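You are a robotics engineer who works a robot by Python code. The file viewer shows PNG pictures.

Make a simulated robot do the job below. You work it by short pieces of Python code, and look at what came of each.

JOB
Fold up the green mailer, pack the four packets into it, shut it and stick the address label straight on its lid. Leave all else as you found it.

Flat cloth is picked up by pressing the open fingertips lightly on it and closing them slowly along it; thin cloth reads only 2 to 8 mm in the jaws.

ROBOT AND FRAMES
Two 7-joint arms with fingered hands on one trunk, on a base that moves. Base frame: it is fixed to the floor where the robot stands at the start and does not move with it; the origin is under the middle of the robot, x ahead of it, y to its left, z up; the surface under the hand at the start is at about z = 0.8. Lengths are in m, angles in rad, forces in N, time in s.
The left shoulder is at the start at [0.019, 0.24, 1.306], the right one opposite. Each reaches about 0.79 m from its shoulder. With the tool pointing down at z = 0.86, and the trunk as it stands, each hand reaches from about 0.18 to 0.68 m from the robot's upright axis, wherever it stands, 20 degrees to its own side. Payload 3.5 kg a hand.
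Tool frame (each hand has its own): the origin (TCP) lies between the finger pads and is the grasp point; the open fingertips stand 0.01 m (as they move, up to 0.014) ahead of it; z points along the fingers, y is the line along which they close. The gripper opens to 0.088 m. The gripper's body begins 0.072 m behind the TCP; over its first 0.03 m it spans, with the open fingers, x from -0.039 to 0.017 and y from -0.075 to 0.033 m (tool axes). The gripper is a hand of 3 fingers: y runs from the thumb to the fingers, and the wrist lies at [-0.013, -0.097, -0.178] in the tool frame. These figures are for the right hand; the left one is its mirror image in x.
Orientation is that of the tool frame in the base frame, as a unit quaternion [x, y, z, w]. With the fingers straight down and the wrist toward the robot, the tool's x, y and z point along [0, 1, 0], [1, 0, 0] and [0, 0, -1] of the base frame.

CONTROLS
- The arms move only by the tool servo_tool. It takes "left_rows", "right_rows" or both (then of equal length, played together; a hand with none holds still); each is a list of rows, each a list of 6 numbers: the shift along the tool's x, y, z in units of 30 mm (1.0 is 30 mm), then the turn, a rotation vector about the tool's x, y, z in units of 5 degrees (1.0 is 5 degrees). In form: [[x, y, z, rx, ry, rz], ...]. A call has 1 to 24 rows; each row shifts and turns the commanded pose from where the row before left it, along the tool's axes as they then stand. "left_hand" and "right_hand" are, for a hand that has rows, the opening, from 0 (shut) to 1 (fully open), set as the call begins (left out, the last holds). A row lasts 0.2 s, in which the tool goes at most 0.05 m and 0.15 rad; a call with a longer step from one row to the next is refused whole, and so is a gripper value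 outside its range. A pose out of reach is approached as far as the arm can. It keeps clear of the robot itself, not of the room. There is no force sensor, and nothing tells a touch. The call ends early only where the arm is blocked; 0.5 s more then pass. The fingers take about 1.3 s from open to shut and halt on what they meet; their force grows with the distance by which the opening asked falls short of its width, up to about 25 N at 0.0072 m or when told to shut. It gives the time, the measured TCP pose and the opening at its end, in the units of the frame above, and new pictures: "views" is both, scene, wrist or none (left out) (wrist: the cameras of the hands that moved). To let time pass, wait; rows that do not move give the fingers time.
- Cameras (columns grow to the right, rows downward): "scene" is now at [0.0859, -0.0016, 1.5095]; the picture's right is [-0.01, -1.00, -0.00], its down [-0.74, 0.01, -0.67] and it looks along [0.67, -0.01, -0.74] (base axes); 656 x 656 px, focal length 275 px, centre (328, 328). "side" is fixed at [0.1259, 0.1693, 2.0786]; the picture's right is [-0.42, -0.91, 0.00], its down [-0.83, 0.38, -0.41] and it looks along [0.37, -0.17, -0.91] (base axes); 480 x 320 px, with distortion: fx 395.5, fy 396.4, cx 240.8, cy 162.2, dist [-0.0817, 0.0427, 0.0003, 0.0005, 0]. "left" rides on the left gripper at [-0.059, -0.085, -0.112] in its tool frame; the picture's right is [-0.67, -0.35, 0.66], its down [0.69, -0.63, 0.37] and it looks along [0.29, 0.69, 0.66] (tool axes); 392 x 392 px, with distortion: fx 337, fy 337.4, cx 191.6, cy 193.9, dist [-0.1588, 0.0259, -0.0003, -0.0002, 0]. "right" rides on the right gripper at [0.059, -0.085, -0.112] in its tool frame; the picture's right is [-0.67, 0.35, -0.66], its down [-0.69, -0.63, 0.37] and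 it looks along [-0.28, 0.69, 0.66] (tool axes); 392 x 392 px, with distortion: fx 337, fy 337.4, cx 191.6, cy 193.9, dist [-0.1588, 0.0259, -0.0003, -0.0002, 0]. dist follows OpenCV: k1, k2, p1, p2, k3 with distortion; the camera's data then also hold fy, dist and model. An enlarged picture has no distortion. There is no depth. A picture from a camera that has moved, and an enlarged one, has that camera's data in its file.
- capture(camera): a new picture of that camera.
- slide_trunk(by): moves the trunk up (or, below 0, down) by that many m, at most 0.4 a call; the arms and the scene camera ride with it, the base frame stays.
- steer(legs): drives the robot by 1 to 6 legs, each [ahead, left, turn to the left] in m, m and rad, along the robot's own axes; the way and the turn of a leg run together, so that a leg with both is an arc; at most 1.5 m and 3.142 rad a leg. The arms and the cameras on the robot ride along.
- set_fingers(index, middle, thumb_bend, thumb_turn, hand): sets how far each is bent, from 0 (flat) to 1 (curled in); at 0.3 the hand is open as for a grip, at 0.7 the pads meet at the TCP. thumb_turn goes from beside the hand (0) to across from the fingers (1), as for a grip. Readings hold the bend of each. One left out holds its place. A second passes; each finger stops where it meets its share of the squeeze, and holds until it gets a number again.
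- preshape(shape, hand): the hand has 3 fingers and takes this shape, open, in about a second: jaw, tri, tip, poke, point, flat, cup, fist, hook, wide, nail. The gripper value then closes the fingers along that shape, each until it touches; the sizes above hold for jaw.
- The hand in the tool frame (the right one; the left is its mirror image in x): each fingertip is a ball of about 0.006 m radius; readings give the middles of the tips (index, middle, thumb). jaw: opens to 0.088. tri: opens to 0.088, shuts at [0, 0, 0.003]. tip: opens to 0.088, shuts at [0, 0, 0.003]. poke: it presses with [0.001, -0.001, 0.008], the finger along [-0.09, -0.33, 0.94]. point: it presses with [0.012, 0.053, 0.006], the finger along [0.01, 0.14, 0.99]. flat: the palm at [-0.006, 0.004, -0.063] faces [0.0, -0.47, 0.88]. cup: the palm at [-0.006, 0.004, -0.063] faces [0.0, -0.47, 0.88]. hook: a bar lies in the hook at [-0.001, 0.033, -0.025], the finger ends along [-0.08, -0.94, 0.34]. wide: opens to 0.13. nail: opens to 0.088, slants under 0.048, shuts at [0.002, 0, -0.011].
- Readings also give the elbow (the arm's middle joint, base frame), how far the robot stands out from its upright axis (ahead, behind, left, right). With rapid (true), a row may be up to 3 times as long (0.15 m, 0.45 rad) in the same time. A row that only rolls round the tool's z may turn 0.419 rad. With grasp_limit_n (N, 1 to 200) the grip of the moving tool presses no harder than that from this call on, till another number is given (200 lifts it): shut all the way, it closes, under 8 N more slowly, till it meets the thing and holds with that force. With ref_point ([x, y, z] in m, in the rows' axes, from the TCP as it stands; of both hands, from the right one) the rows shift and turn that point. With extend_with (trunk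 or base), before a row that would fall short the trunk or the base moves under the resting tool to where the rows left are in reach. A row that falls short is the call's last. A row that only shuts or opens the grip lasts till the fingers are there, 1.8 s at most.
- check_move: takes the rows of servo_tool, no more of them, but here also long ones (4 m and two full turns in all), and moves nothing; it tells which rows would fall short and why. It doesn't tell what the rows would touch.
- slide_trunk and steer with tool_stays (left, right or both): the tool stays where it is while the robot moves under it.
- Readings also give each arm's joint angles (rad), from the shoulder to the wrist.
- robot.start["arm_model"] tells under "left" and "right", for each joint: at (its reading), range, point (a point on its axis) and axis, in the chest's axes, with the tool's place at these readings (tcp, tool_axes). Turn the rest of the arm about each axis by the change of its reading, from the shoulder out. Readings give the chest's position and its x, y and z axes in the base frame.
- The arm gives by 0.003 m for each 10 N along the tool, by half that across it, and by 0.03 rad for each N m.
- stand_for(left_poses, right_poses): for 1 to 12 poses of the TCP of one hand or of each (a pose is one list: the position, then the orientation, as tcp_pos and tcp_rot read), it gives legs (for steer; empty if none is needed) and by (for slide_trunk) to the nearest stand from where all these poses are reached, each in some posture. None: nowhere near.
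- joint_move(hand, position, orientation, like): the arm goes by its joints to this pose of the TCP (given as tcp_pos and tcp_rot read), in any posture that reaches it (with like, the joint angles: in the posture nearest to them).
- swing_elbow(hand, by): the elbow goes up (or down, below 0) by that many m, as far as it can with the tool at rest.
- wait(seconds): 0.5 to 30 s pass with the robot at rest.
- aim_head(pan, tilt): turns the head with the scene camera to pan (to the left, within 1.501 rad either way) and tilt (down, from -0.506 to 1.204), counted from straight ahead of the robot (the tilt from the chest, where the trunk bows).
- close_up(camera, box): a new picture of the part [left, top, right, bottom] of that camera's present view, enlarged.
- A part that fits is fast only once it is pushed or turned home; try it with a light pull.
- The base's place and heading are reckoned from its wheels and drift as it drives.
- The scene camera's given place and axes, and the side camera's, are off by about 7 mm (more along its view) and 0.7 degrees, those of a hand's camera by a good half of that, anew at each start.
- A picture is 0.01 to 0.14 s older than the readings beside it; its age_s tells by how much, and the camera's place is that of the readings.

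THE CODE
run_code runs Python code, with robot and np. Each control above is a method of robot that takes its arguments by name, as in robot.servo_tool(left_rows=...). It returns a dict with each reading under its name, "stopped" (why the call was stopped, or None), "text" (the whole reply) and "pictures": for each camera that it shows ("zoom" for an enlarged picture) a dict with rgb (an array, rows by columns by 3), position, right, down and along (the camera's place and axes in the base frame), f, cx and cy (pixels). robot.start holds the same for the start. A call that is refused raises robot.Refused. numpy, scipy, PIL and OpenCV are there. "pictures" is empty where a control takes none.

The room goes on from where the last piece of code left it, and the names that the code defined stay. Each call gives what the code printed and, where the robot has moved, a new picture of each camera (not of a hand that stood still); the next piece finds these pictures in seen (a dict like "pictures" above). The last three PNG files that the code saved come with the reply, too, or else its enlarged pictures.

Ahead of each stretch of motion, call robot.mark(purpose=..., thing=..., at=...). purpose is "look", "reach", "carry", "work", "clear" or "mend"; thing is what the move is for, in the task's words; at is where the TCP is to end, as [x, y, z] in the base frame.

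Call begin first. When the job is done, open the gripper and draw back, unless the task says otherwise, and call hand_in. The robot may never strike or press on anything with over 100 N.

Request:
begin()

```text
The code runs in /workdir/runs/start0.
t: 0.0
left_tcp_pos: [0.3831, 0.1279, 1.0403]
left_tcp_rot: [0.707, 0.707, 0.0, 0.0]
left_gripper_width: 0.0876
left_shape: jaw
left_bend: [0.3, 0.3, 0.3, 0.97]
left_fingertips: [[-0.005, 0.0493, 0.0013], [0.0092, 0.0495, 0.0031], [0.0002, -0.0498, 0.0016]]
left_joint angles: [0.182, -0.113, -0.267, 2.279, 0.585, -2.304, 1.012]
left_elbow: [0.0904, 0.1993, 1.0152]
right_tcp_pos: [0.4466, -0.2638, 1.0575]
right_tcp_rot: [0.707, 0.707, -0.001, -0.001]
right_gripper_width: 0.0875
right_shape: jaw
right_bend: [0.3, 0.3, 0.3, 0.97]
right_fingertips: [[0.005, 0.0493, 0.0018], [-0.0094, 0.0502, 0.0031], [0.0, -0.0497, 0.001]]
right_joint angles: [0.342, 0.216, 0.105, 2.124, 1.009, -2.26, 0.918]
right_elbow: [0.1469, -0.2987, 1.0381]
trunk travel left (down, up): [-0.38, 0.075]
robot x, y, heading: [0.0016, 0.002, -0.0]
stands out: [0.512, 0.23, 0.301, 0.355]
chest position: [-0.0234, -0.0012, 1.3072]
chest axes: [[0.9998, 0.0, -0.0176], [0.0, 1.0, 0.0005], [0.0176, -0.0005, 0.9998]]
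head pan, tilt: [-0.009, 0.815]
at 0 s; pictures: scene, right, left, side
```

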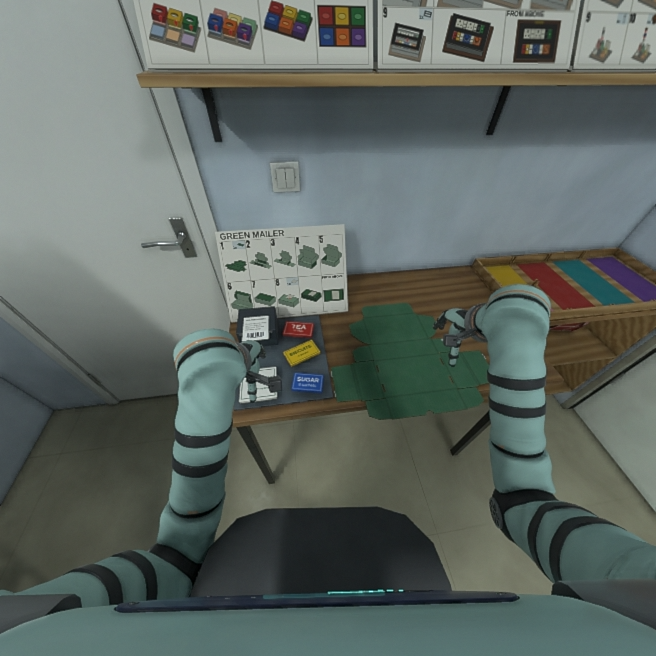

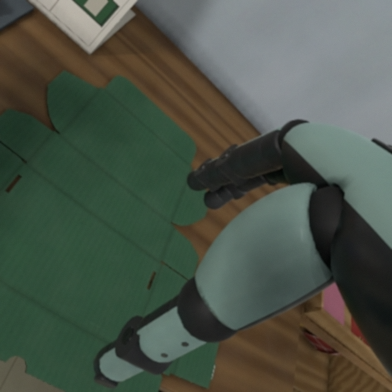

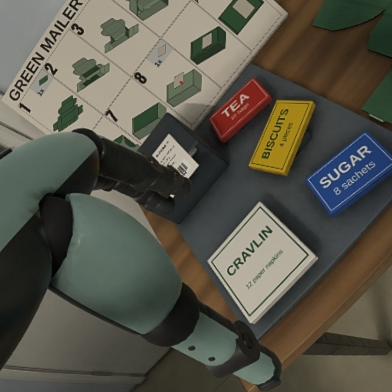

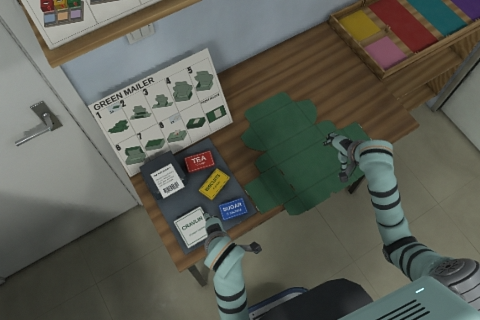

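```python
import os
from PIL import Image
print(robot.start.keys())
print(robot.start['text'][:3000] if 'text' in robot.start else '')
def save(p,name,scale=1):
    im=Image.fromarray(p['rgb'])
    if scale!=1: im=im.resize((int(im.width*scale),int(im.height*scale)),Image.LANCZOS)
    im.save(name)
r=robot.close_up(camera='scene',box=[212,215,352,325]); save(r['pictures']['zoom'],'card.png'); print(r['pictures']['zoom']['rgb'].shape, r['text'])
r=robot.close_up(camera='side',box=[80,40,240,180]); save(r['pictures']['zoom'],'card2.png'); print(r['pictures']['zoom']['rgb'].shape)
r=robot.close_up(camera='scene',box=[320,280,500,440]); save(r['pictures']['zoom'],'blank.png')
```

```text
dict_keys(['stopped', 'text', 't', 'left_tcp_pos', 'left_tcp_rot', 'left_gripper_width', 'left_shape', 'left_bend', 'left_fingertips', 'left_joint angles', 'left_elbow', 'right_tcp_pos', 'right_tcp_rot', 'right_gripper_width', 'right_shape', 'right_bend', 'right_fingertips', 'right_joint angles', 'right_elbow', 'trunk travel left (down, up)', 'robot x, y, heading', 'stands out', 'chest position', 'chest axes', 'head pan, tilt', 'pictures', 'arm_model'])
t: 0.0
left_tcp_pos: [0.3831, 0.1279, 1.0403]
left_tcp_rot: [0.707, 0.707, 0.0, 0.0]
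left_gripper_width: 0.0876
left_shape: jaw
left_bend: [0.3, 0.3, 0.3, 0.97]
left_fingertips: [[-0.005, 0.0493, 0.0013], [0.0092, 0.0495, 0.0031], [0.0002, -0.0498, 0.0016]]
left_joint angles: [0.182, -0.113, -0.267, 2.279, 0.585, -2.304, 1.012]
left_elbow: [0.0904, 0.1993, 1.0152]
right_tcp_pos: [0.4466, -0.2638, 1.0575]
right_tcp_rot: [0.707, 0.707, -0.001, -0.001]
right_gripper_width: 0.0875
right_shape: jaw
right_bend: [0.3, 0.3, 0.3, 0.97]
right_fingertips: [[0.005, 0.0493, 0.0018], [-0.0094, 0.0502, 0.0031], [0.0, -0.0497, 0.001]]
right_joint angles: [0.342, 0.216, 0.105, 2.124, 1.009, -2.26, 0.918]
right_elbow: [0.1469, -0.2987, 1.0381]
trunk travel left (down, up): [-0.38, 0.075]
robot x, y, heading: [0.0016, 0.002, -0.0]
stands out: [0.512, 0.23, 0.301, 0.355]
chest position: [-0.0234, -0.0012, 1.3072]
chest axes: [[0.9998, 0.0, -0.0176], [0.0, 1.0, 0.0005], [0.0176, -0.0005, 0.9998]]
head pan, tilt: [-0.009, 0.815]
(656, 656, 3) 4.69 times; it has an f, cx and cy of its own
(320, 480, 3)
at 0 s; pictures: card.png, card2.png, blank.png
```

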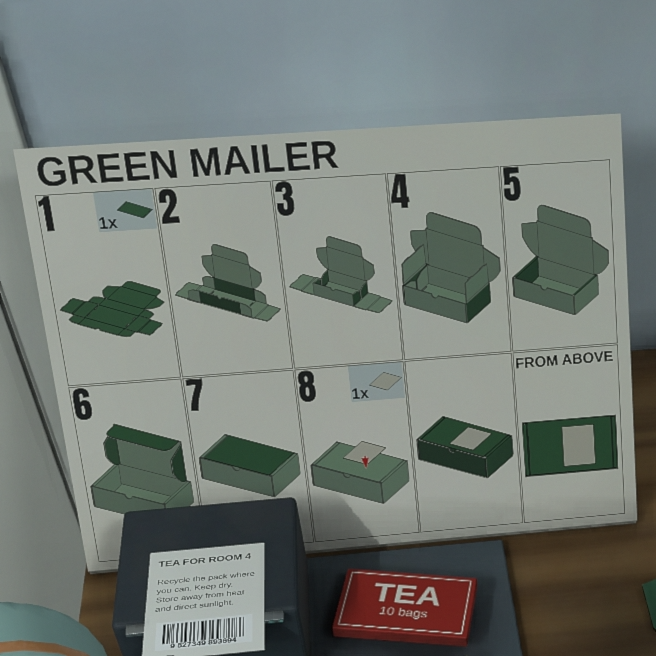

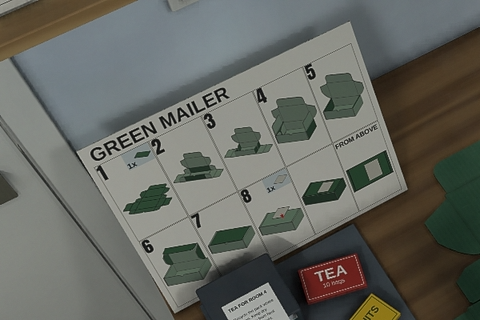

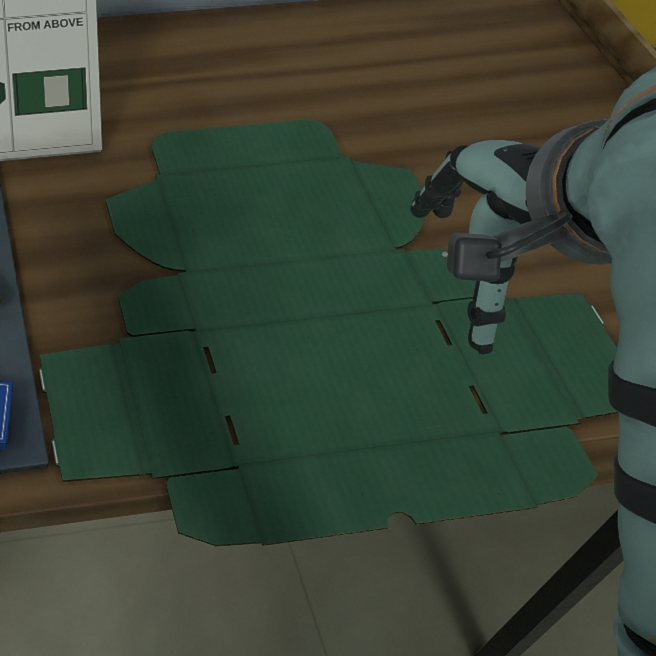

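```python
r=robot.close_up(camera='scene',box=[218,240,298,300]); save(r['pictures']['zoom'],'card.png',1.5)
r=robot.close_up(camera='scene',box=[280,240,350,310]); save(r['pictures']['zoom'],'card2.png',1.5)
r=robot.close_up(camera='scene',box=[222,275,302,330]); save(r['pictures']['zoom'],'card3.png',1.5)
```

```text
at 0 s; pictures: card.png, card2.png, card3.png
```

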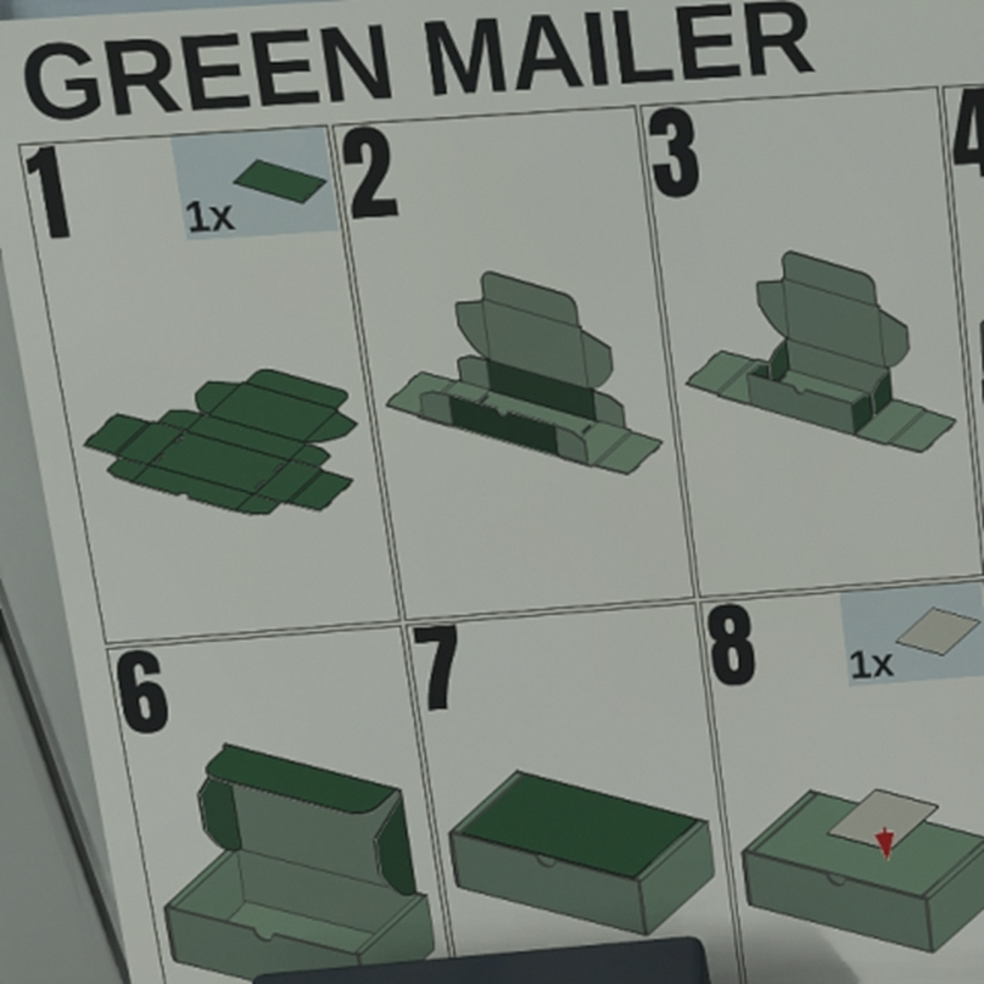

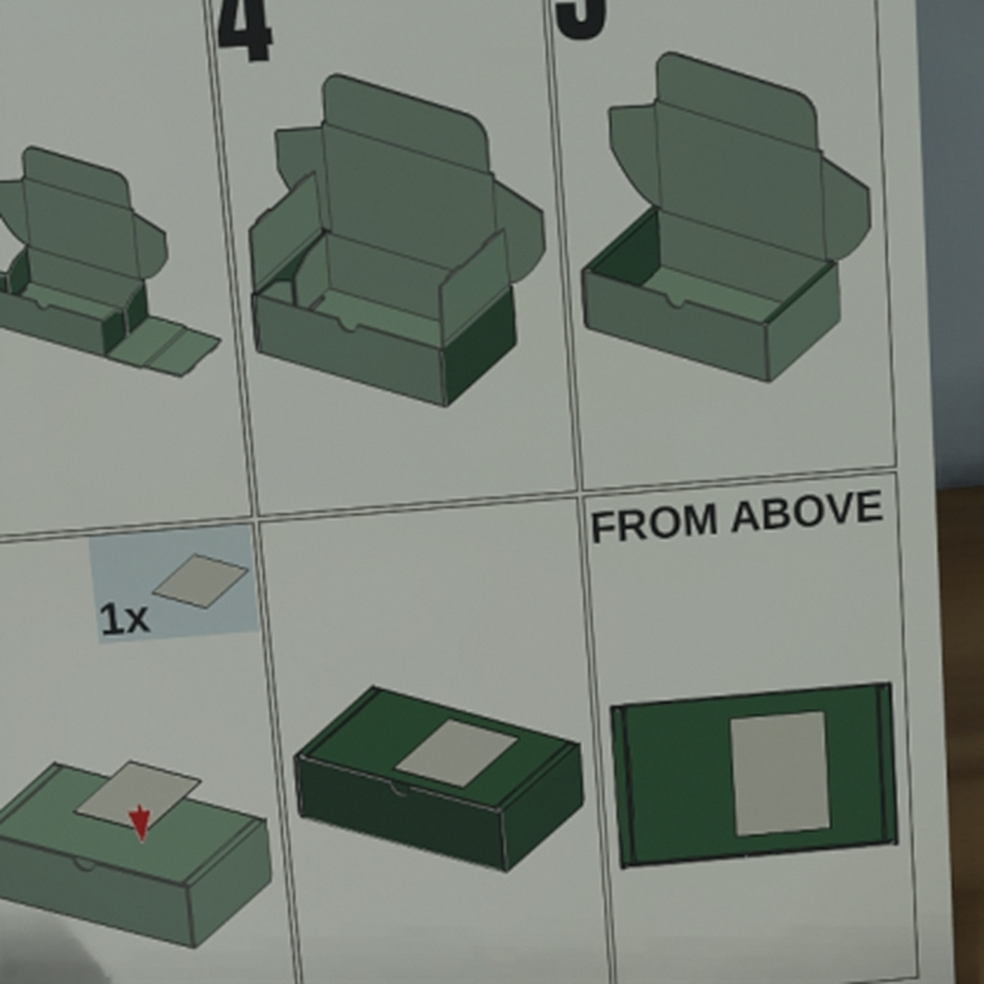

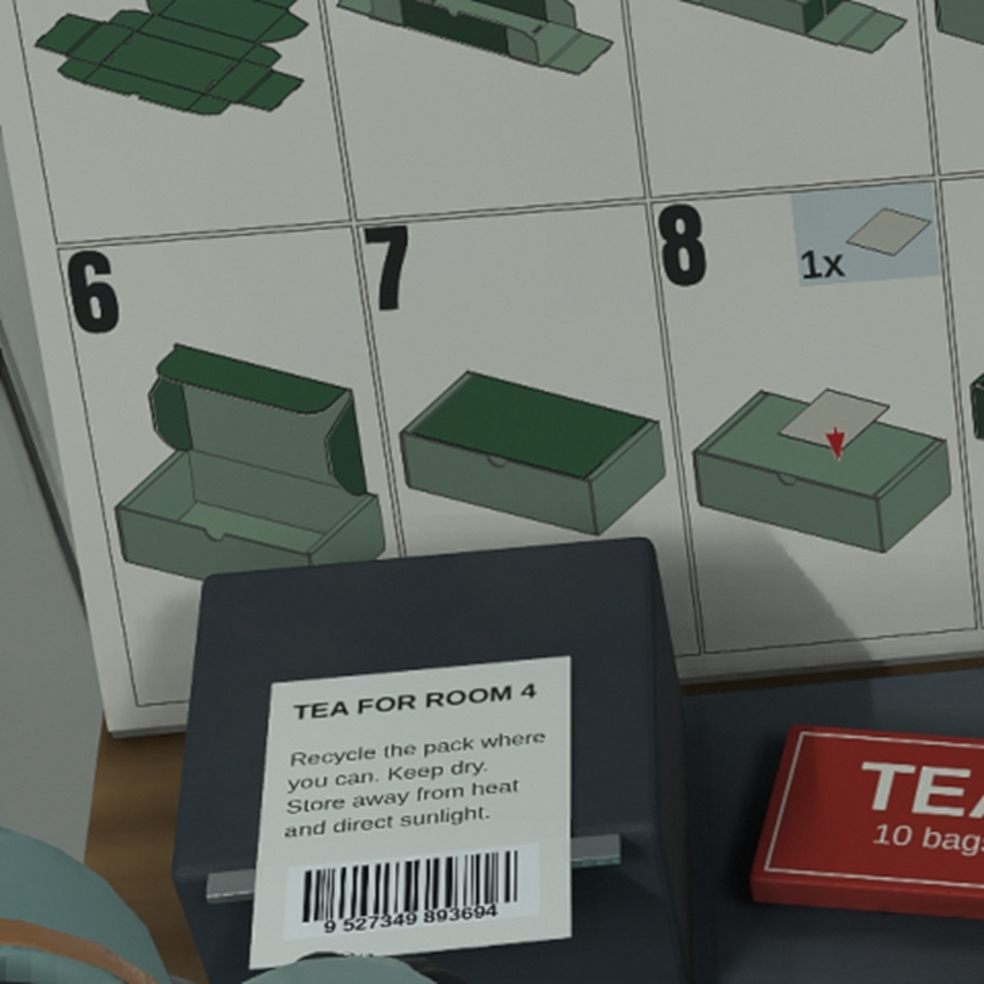

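```python
import cv2
from scipy.spatial.transform import Rotation as Rot
P0=robot.start['pictures']
for k,v in P0.items(): print(k,{a:(b if a!='rgb' else b.shape) for a,b in v.items()})
print(robot.start['arm_model'])
Z={}
def zoom(cam,box,name=None,scale=1):
    r=robot.close_up(camera=cam,box=box); p=r['pictures']['zoom']
    if name: save(p,name+'.png',scale); Z[name]=p
    return p
p=zoom('side',[235,80,385,225],'sb',2); print({a:(b if a!='rgb' else b.shape) for a,b in p.items()})
p=zoom('side',[135,135,275,255],'sp',2)
p=zoom('scene',[225,300,345,420],'cp',1.5); print({a:(b if a!='rgb' else b.shape) for a,b in p.items()})
```

```text
scene {'position': array([ 0.0859, -0.0016,  1.5095]), 'right': array([-8.4e-03, -1.0e+00, -4.0e-04]), 'down': array([-0.7394,  0.0065, -0.6733]), 'along': array([ 0.6733, -0.0054, -0.7394]), 'f': 275.1, 'cx': 328.0, 'cy': 328.0, 'age_s': 0.046, 'rgb': (656, 656, 3)}
right {'position': array([ 0.3632, -0.2049,  1.1698]), 'right': array([ 0.3487, -0.6704,  0.655 ]), 'down': array([-0.6305, -0.6849, -0.3652]), 'along': array([ 0.6935, -0.2856, -0.6615]), 'f': 337.0, 'cx': 191.6, 'cy': 193.9, 'fy': 337.4, 'dist': array([-0.1588,  0.0259, -0.0003, -0.0002,  0.    ]), 'model': 'radial', 'age_s': 0.04, 'rgb': (392, 392, 3)}
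left {'position': array([0.2982, 0.0698, 1.1524]), 'right': array([-0.3495, -0.67  , -0.655 ]), 'down': array([-0.6299,  0.6855, -0.3651]), 'along': array([ 0.6936,  0.285 , -0.6616]), 'f': 337.0, 'cx': 191.6, 'cy': 193.9, 'fy': 337.4, 'dist': array([-0.1588,  0.0259, -0.0003, -0.0002,  0.    ]), 'model': 'radial', 'age_s': 0.046, 'rgb': (392, 392, 3)}
side {'position': array([0.1259, 0.1693, 2.0786]), 'right': array([-0.4166, -0.9091,  0.    ]), 'down': array([-0.8311,  0.3808, -0.4052]), 'along': array([ 0.3684, -0.1688, -0.9142]), 'f': 395.5, 'cx': 240.8, 'cy': 162.2, 'fy': 396.4, 'dist': array([-0.0817,  0.0427,  0.0003,  0.0005,  0.    ]), 'model': 'radial', 'age_s': 0.034, 'rgb': (320, 480, 3)}
{'left': {'at': [0.18169, -0.11292, -0.26773, 2.27992, 0.58434, -2.30453, 1.01194], 'range': [[-1.15192, 2.96706], [-0.40143, 2.56563], [-2.56563, 2.56563], [0.03491, 2.51327], [-2.86234, 2.86234], [-2.86234, 2.86234], [-3.00197, 3.00197]], 'point': [[0.0382, 0.1737, 0.0011], [0.0418, 0.241, 0.0014], [0.0569, 0.2304, -0.0871], [0.1189, 0.1965, -0.2878], [0.1946, 0.1733, -0.2336], [0.3105, 0.1419, -0.0808], [0.3444, 0.1419, -0.1241]], 'axis': [[0.0004, -0.9555, -0.295], [0.9833, -0.0533, 0.174], [-0.1669, 0.1177, 0.9789], [-0.3302, -0.9422, 0.057], [-0.5965, 0.1614, -0.7862], [-0.8863, -0.4595, -0.0581], [-0.616, 0.0, 0.7877]], 'slides': [False, False, False, False, False, False, False], 'tcp': [0.4106, 0.1292, -0.2568], 'tool_axes': [[-0.0003, 1.0, -0.0003], [0.9998, 0.0003, 0.0179], [0.0179, -0.0003, -0.9998]]}, 'right': {'at': [0.34156, 0.2159, 0.10437, 2.12372, 1.00932, -2.25985, 0.91839], 'range': [[-1.15192, 2.96706], [-0.40143, 2.56563], [-2.56563, 2.56563], [0.03491, 2.51327], [-2.86234, 2.86234], [-2.86234, 2.86234], [-3.00197, 3.00197]], 'point': [[0.0382, -0.1723,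 0.0013], [0.0449, -0.2393, 0.0024], [0.0751, -0.2572, -0.0808], [0.1729, -0.299, -0.2651], [0.2524, -0.2946, -0.2116], [0.3737, -0.2749, -0.061], [0.4075, -0.275, -0.1043]], 'axis': [[-0.0004, -0.9552, 0.296], [-0.9418, -0.0992, -0.3213], [0.3351, -0.1978, -0.9212], [-0.0705, -0.9802, 0.1848], [0.6236, 0.1013, 0.7751], [0.8501, -0.5258, 0.03], [0.6159, -0.0004, -0.7878]], 'slides': [False, False, False, False, False, False, False], 'tcp': [0.4737, -0.2624, -0.2371], 'tool_axes': [[0.0001, 1.0, -0.0005], [0.9998, -0.0001, 0.0177], [0.0177, -0.0005, -0.9998]]}}
{'position': array([0.1259, 0.1693, 2.0786]), 'right': array([-0.4166, -0.9091,  0.    ]), 'down': array([-0.8311,  0.3808, -0.4052]), 'along': array([ 0.3684, -0.1688, -0.9142]), 'f': 863.8, 'cx': 86.7, 'cy': 181.4, 'age_s': 0.034, 'rgb': (320, 480, 3)}
{'position': array([ 0.0859, -0.0016,  1.5095]), 'right': array([-8.4e-03, -1.0e+00, -4.0e-04]), 'down': array([-0.7394,  0.0065, -0.6733]), 'along': array([ 0.6733, -0.0054, -0.7394]), 'f': 1503.8, 'cx': 563.1, 'cy': 153.1, 'age_s': 0.046, 'rgb': (656, 656, 3)}
at 0 s; pictures: sb.png, sp.png, cp.png
```

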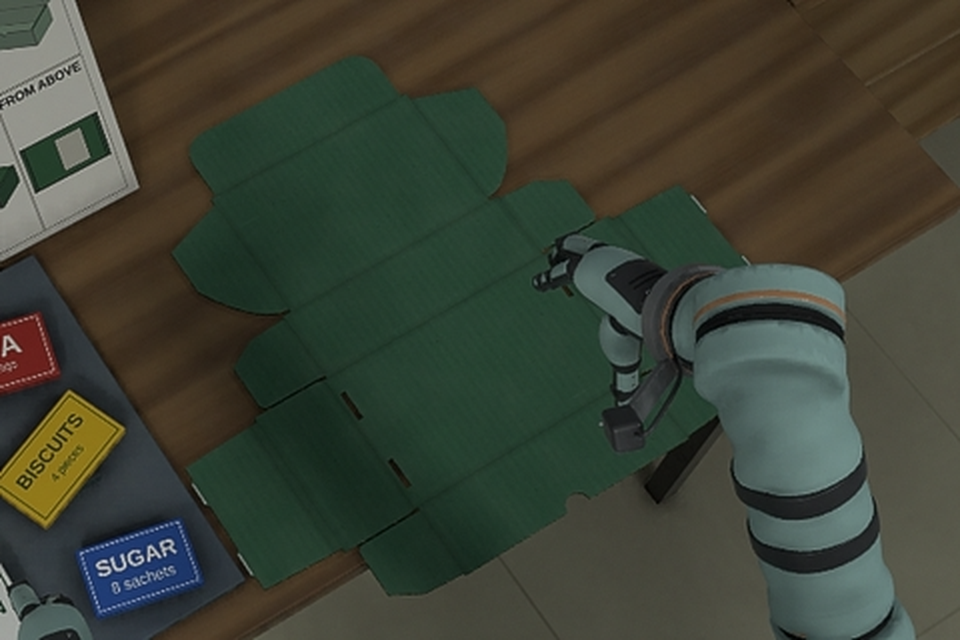

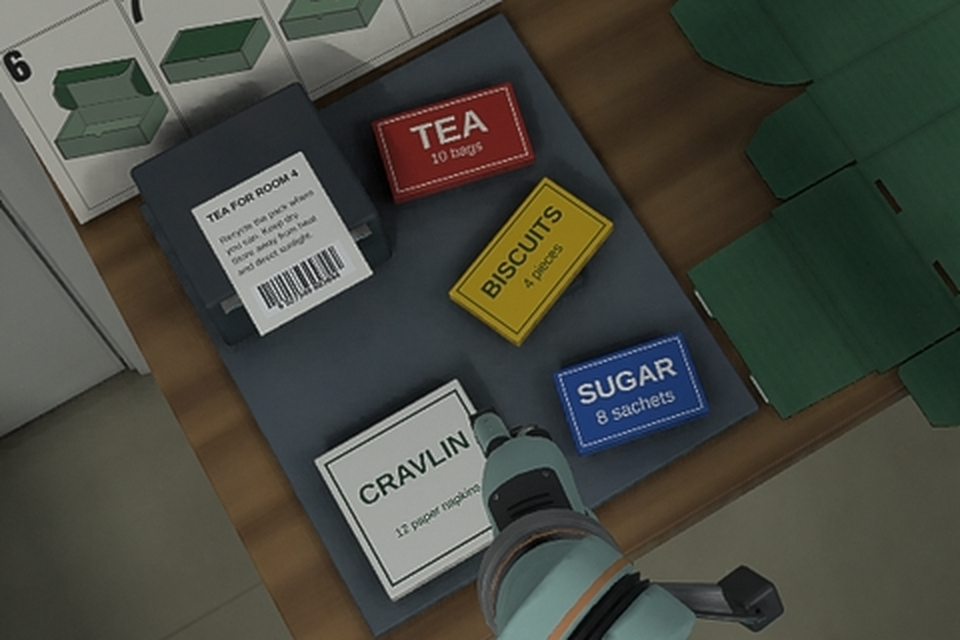

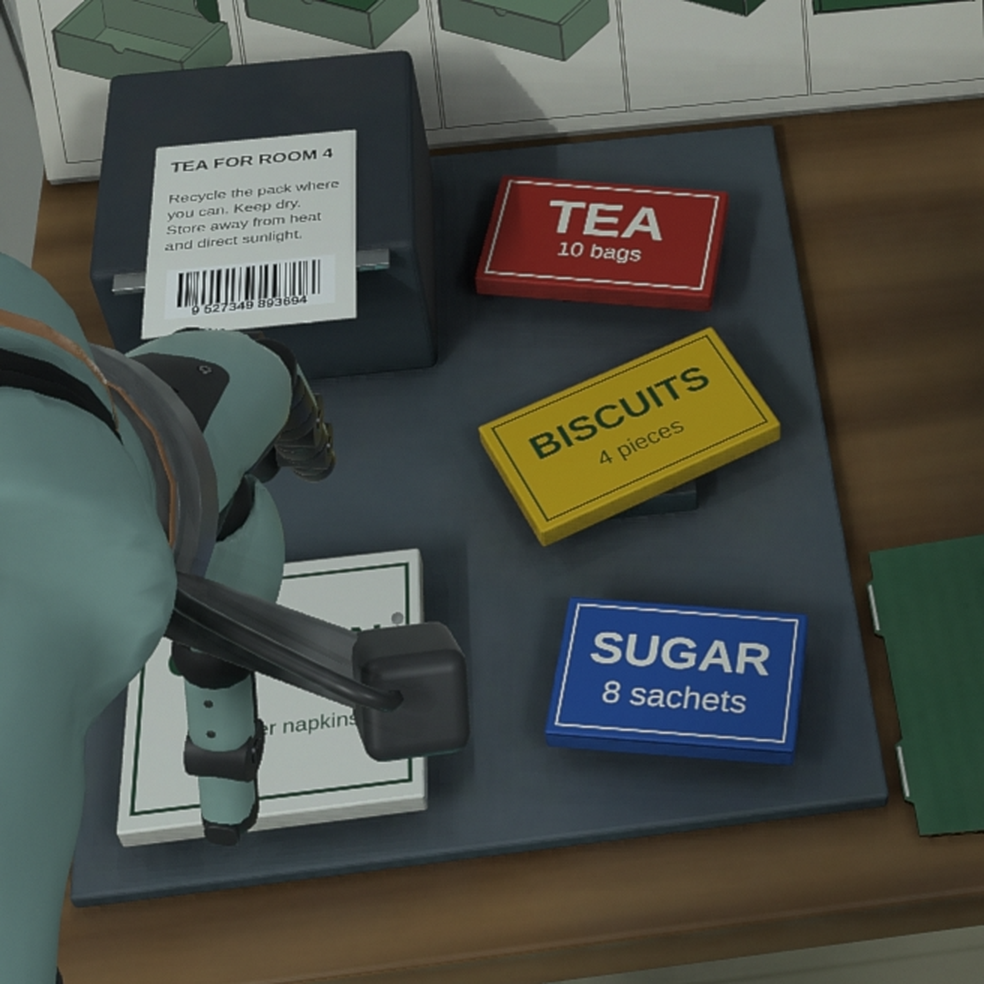

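```python
def camR(p): return np.stack([p['right'],p['down'],p['along']],1)
def proj(p,X):
    X=np.asarray(X,float); c=(X-p['position'])@camR(p)
    x=c[...,0]/c[...,2]; y=c[...,1]/c[...,2]
    if 'dist' in p:
        k1,k2,p1,p2,k3=p['dist']; r2=x*x+y*y; s=1+k1*r2+k2*r2*r2+k3*r2**3
        x,y=x*s+2*p1*x*y+p2*(r2+2*x*x), y*s+p1*(r2+2*y*y)+2*p2*x*y
    return np.stack([p['f']*x+p['cx'],p.get('fy',p['f'])*y+p['cy']],-1)
def ray(p,uv,scale=1):
    u,v=uv[0]/scale,uv[1]/scale
    x=(u-p['cx'])/p['f']; y=(v-p['cy'])/p.get('fy',p['f'])
    if 'dist' in p:
        q=cv2.undistortPoints(np.array([[[x,y]]],float),np.eye(3),np.array(p['dist'],float))[0,0]; x,y=q
    d=camR(p)@np.array([x,y,1.]); return np.array(p['position']),d/np.linalg.norm(d)
def onz(p,uv,z,scale=1):
    o,d=ray(p,uv,scale); return o+d*(z-o[2])/d[2]
def tri(*rays):
    A=np.zeros((3,3)); b=np.zeros(3)
    for o,d in rays:
        M=np.eye(3)-np.outer(d,d); A+=M; b+=M@o
    X=np.linalg.solve(A,b)
    return X,[float(np.linalg.norm(np.cross(X-o,d))) for o,d in rays]
def topview(p,xr,yr,z,res=0.0005,grid=0.05,gain=1.6):
    xs=np.arange(xr[1],xr[0],-res); ys=np.arange(yr[1],yr[0],-res)
    X,Y=np.meshgrid(xs,ys,indexing='ij'); W=np.stack([X,Y,np.full_like(X,z)],-1)
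    uv=proj(p,W).astype(np.float32)-0.5
    im=cv2.remap(p['rgb'],uv[...,0],uv[...,1],cv2.INTER_CUBIC)
    im=np.clip(im.astype(float)*gain,0,255).astype(np.uint8).copy()
    if grid:
        for x in np.arange(np.ceil(xr[0]/grid)*grid,xr[1],grid):
            r_=int(round((xr[1]-x)/res)); cv2.line(im,(0,r_),(12,r_),(255,255,0),1); cv2.putText(im,'%.2f'%x,(14,r_+4),0,0.4,(255,255,0),1)
            for y in np.arange(np.ceil(yr[0]/grid)*grid,yr[1],grid):
                c_=int(round((yr[1]-y)/res)); cv2.drawMarker(im,(c_,r_),(255,255,0),cv2.MARKER_CROSS,5,1)
        for y in np.arange(np.ceil(yr[0]/grid)*grid,yr[1],grid):
            c_=int(round((yr[1]-y)/res)); cv2.putText(im,'%.2f'%y,(c_-15,12),0,0.4,(255,255,0),1)
    return im
np.set_printoptions(precision=4,suppress=True,linewidth=160)
pb=zoom('scene',[325,280,495,450]); pbs=zoom('side',[235,80,385,225])
Image.fromarray(topview(pb,(0.40,0.88),(-0.52,0.02),0.8)).save('t1.png')
Image.fromarray(topview(pbs,(0.40,0.88),(-0.52,0.02),0.8)).save('t2.png')
Image.fromarray(topview(P0['right'],(0.40,0.88),(-0.52,0.02),0.8)).save('t3.png')
```

```text
at 0 s; pictures: t1.png, t2.png, t3.png
```

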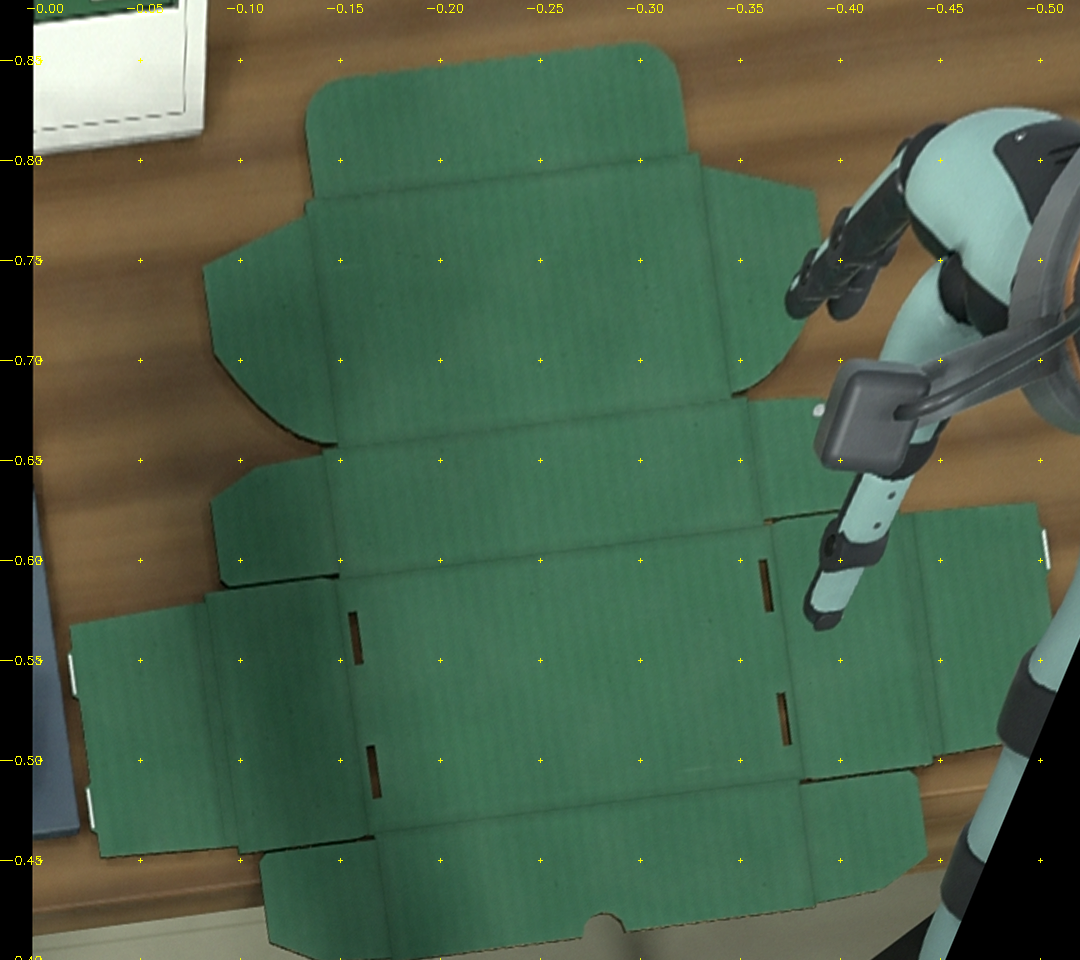

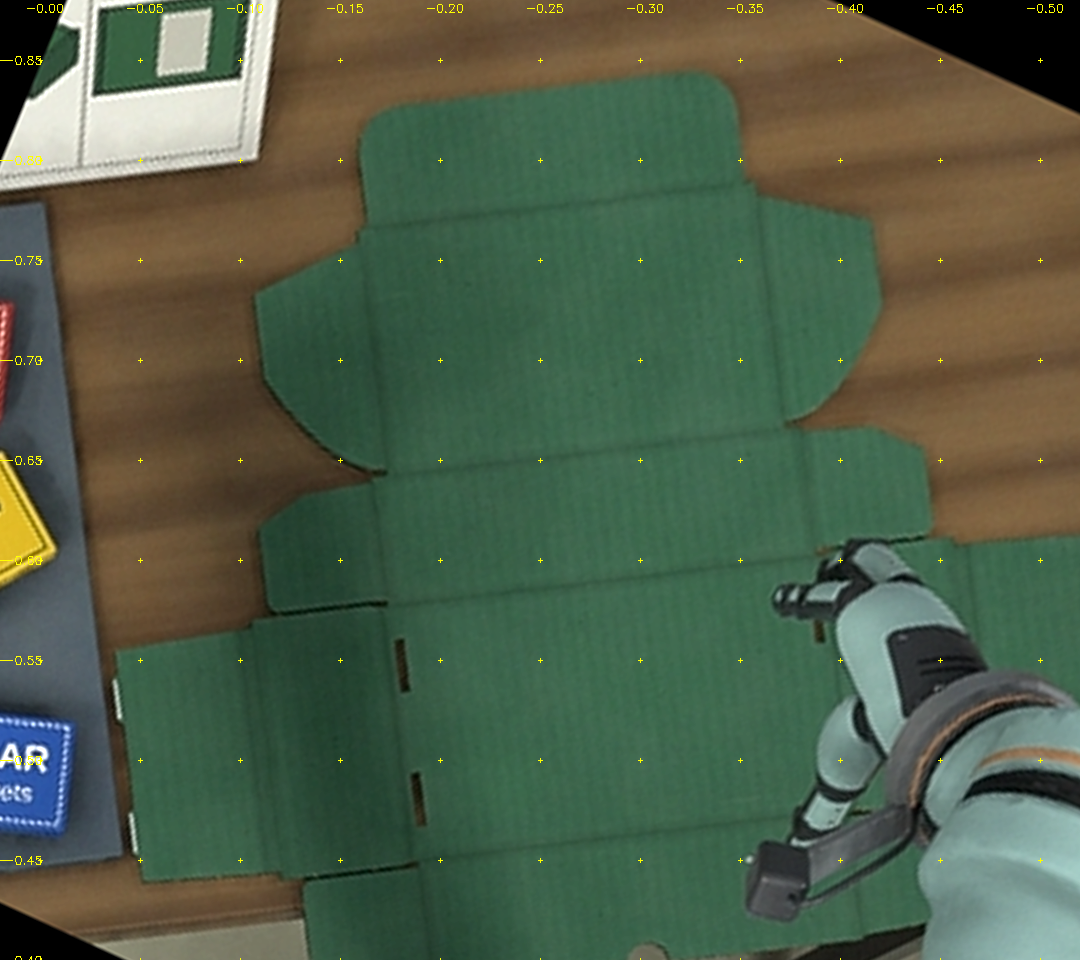

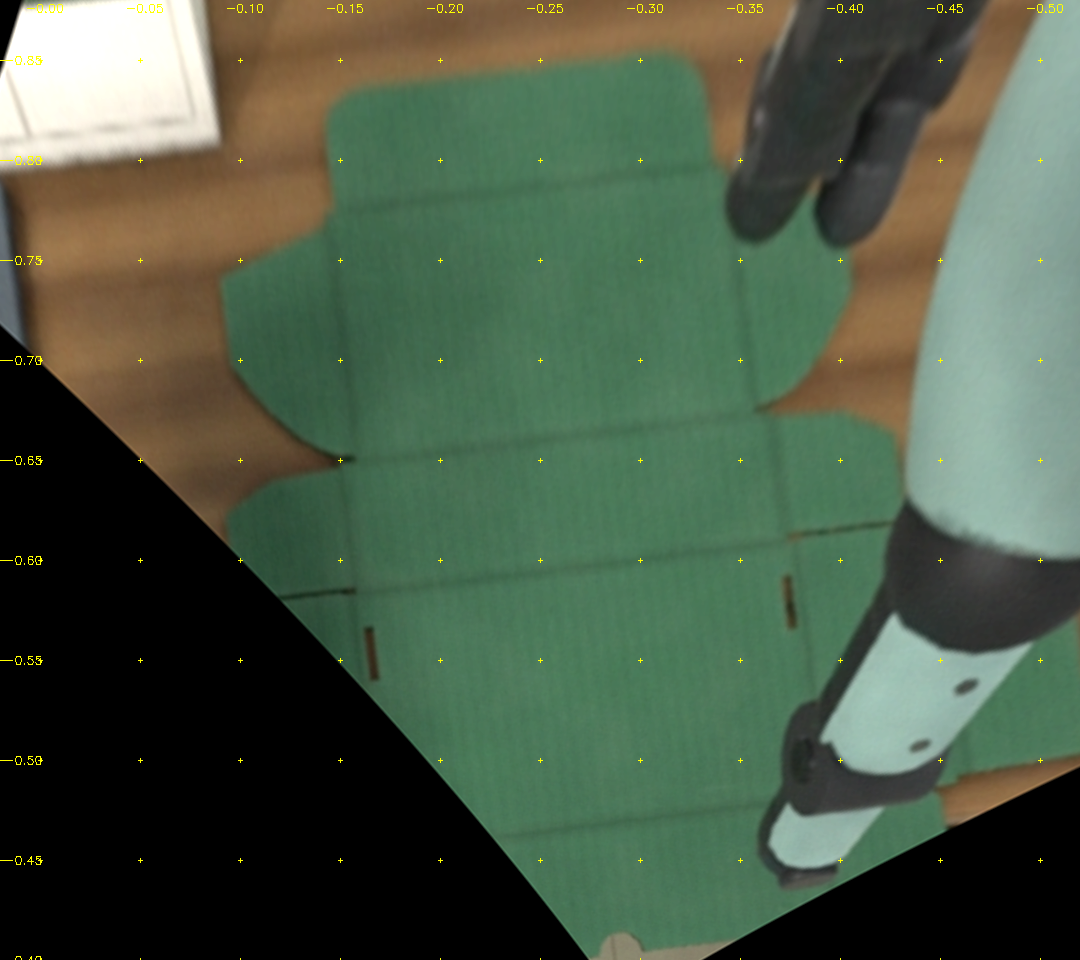

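```python
S=robot.start
def pose(r,h): return np.array(r[h+'_tcp_pos']),Rot.from_quat(r[h+'_tcp_rot']).as_matrix()
def tips(r,h):
    p,R=pose(r,h); return p+np.array(r[h+'_fingertips'])@R.T
def overlay(p,pts,name,scale=1,rad=None,gain=1.5,col=(255,0,0)):
    im=cv2.resize(p['rgb'],None,fx=scale,fy=scale,interpolation=cv2.INTER_CUBIC)
    im=np.clip(im.astype(float)*gain,0,255).astype(np.uint8).copy()
    for X in pts:
        uv=proj(p,X)*scale; d=(np.array(X)-p['position'])@p['along']
        if d<0.01: continue
        c=(int(round((uv[0]-.5)*16)),int(round((uv[1]-.5)*16)))
        cv2.circle(im,c,16,col,-1,cv2.LINE_AA,4)
        if rad: cv2.circle(im,c,int(rad*p['f']*scale/d*16),col,1,cv2.LINE_AA,4)
    if name: Image.fromarray(im).save(name+'.png')
    return im
pts=list(tips(S,'left'))+list(tips(S,'right'))+[P0['left']['position'],P0['right']['position']]
a=zoom('scene',[410,290,500,380]); Z['hR']=a; i1=overlay(a,pts,None,1,0.006,2)
b=zoom('scene',[215,325,305,415]); Z['hL']=b; i2=overlay(b,pts,None,1,0.006,2)
Image.fromarray(np.hstack([i2,i1])).save('c1.png')
a=zoom('side',[305,122,395,182]); Z['sR']=a; i1=overlay(a,pts,None,1.5,0.006,2)
b=zoom('side',[185,200,275,260]); Z['sL']=b; i2=overlay(b,pts,None,1.5,0.006,2)
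Image.fromarray(np.hstack([i2,i1])).save('c2.png')
a=zoom('right',[0,0,392,392]); b=zoom('left',[0,0,392,392]);Z['R0']=a;Z['L0']=b
Image.fromarray(np.hstack([overlay(b,pts,None,2,0.006,2),overlay(a,pts,None,2,0.006,2)])).save('c3.png')
print({k:v for k,v in a.items() if k!='rgb'})
```

```text
code4:5: RuntimeWarning: invalid value encountered in divide
  x=c[...,0]/c[...,2]; y=c[...,1]/c[...,2]
{'position': array([ 0.3632, -0.2049,  1.1698]), 'right': array([ 0.3487, -0.6704,  0.655 ]), 'down': array([-0.6305, -0.6849, -0.3652]), 'along': array([ 0.6935, -0.2856, -0.6615]), 'f': 296.2, 'cx': 190.7, 'cy': 193.3, 'age_s': 0.04}
at 0 s; pictures: c1.png, c2.png, c3.png
```

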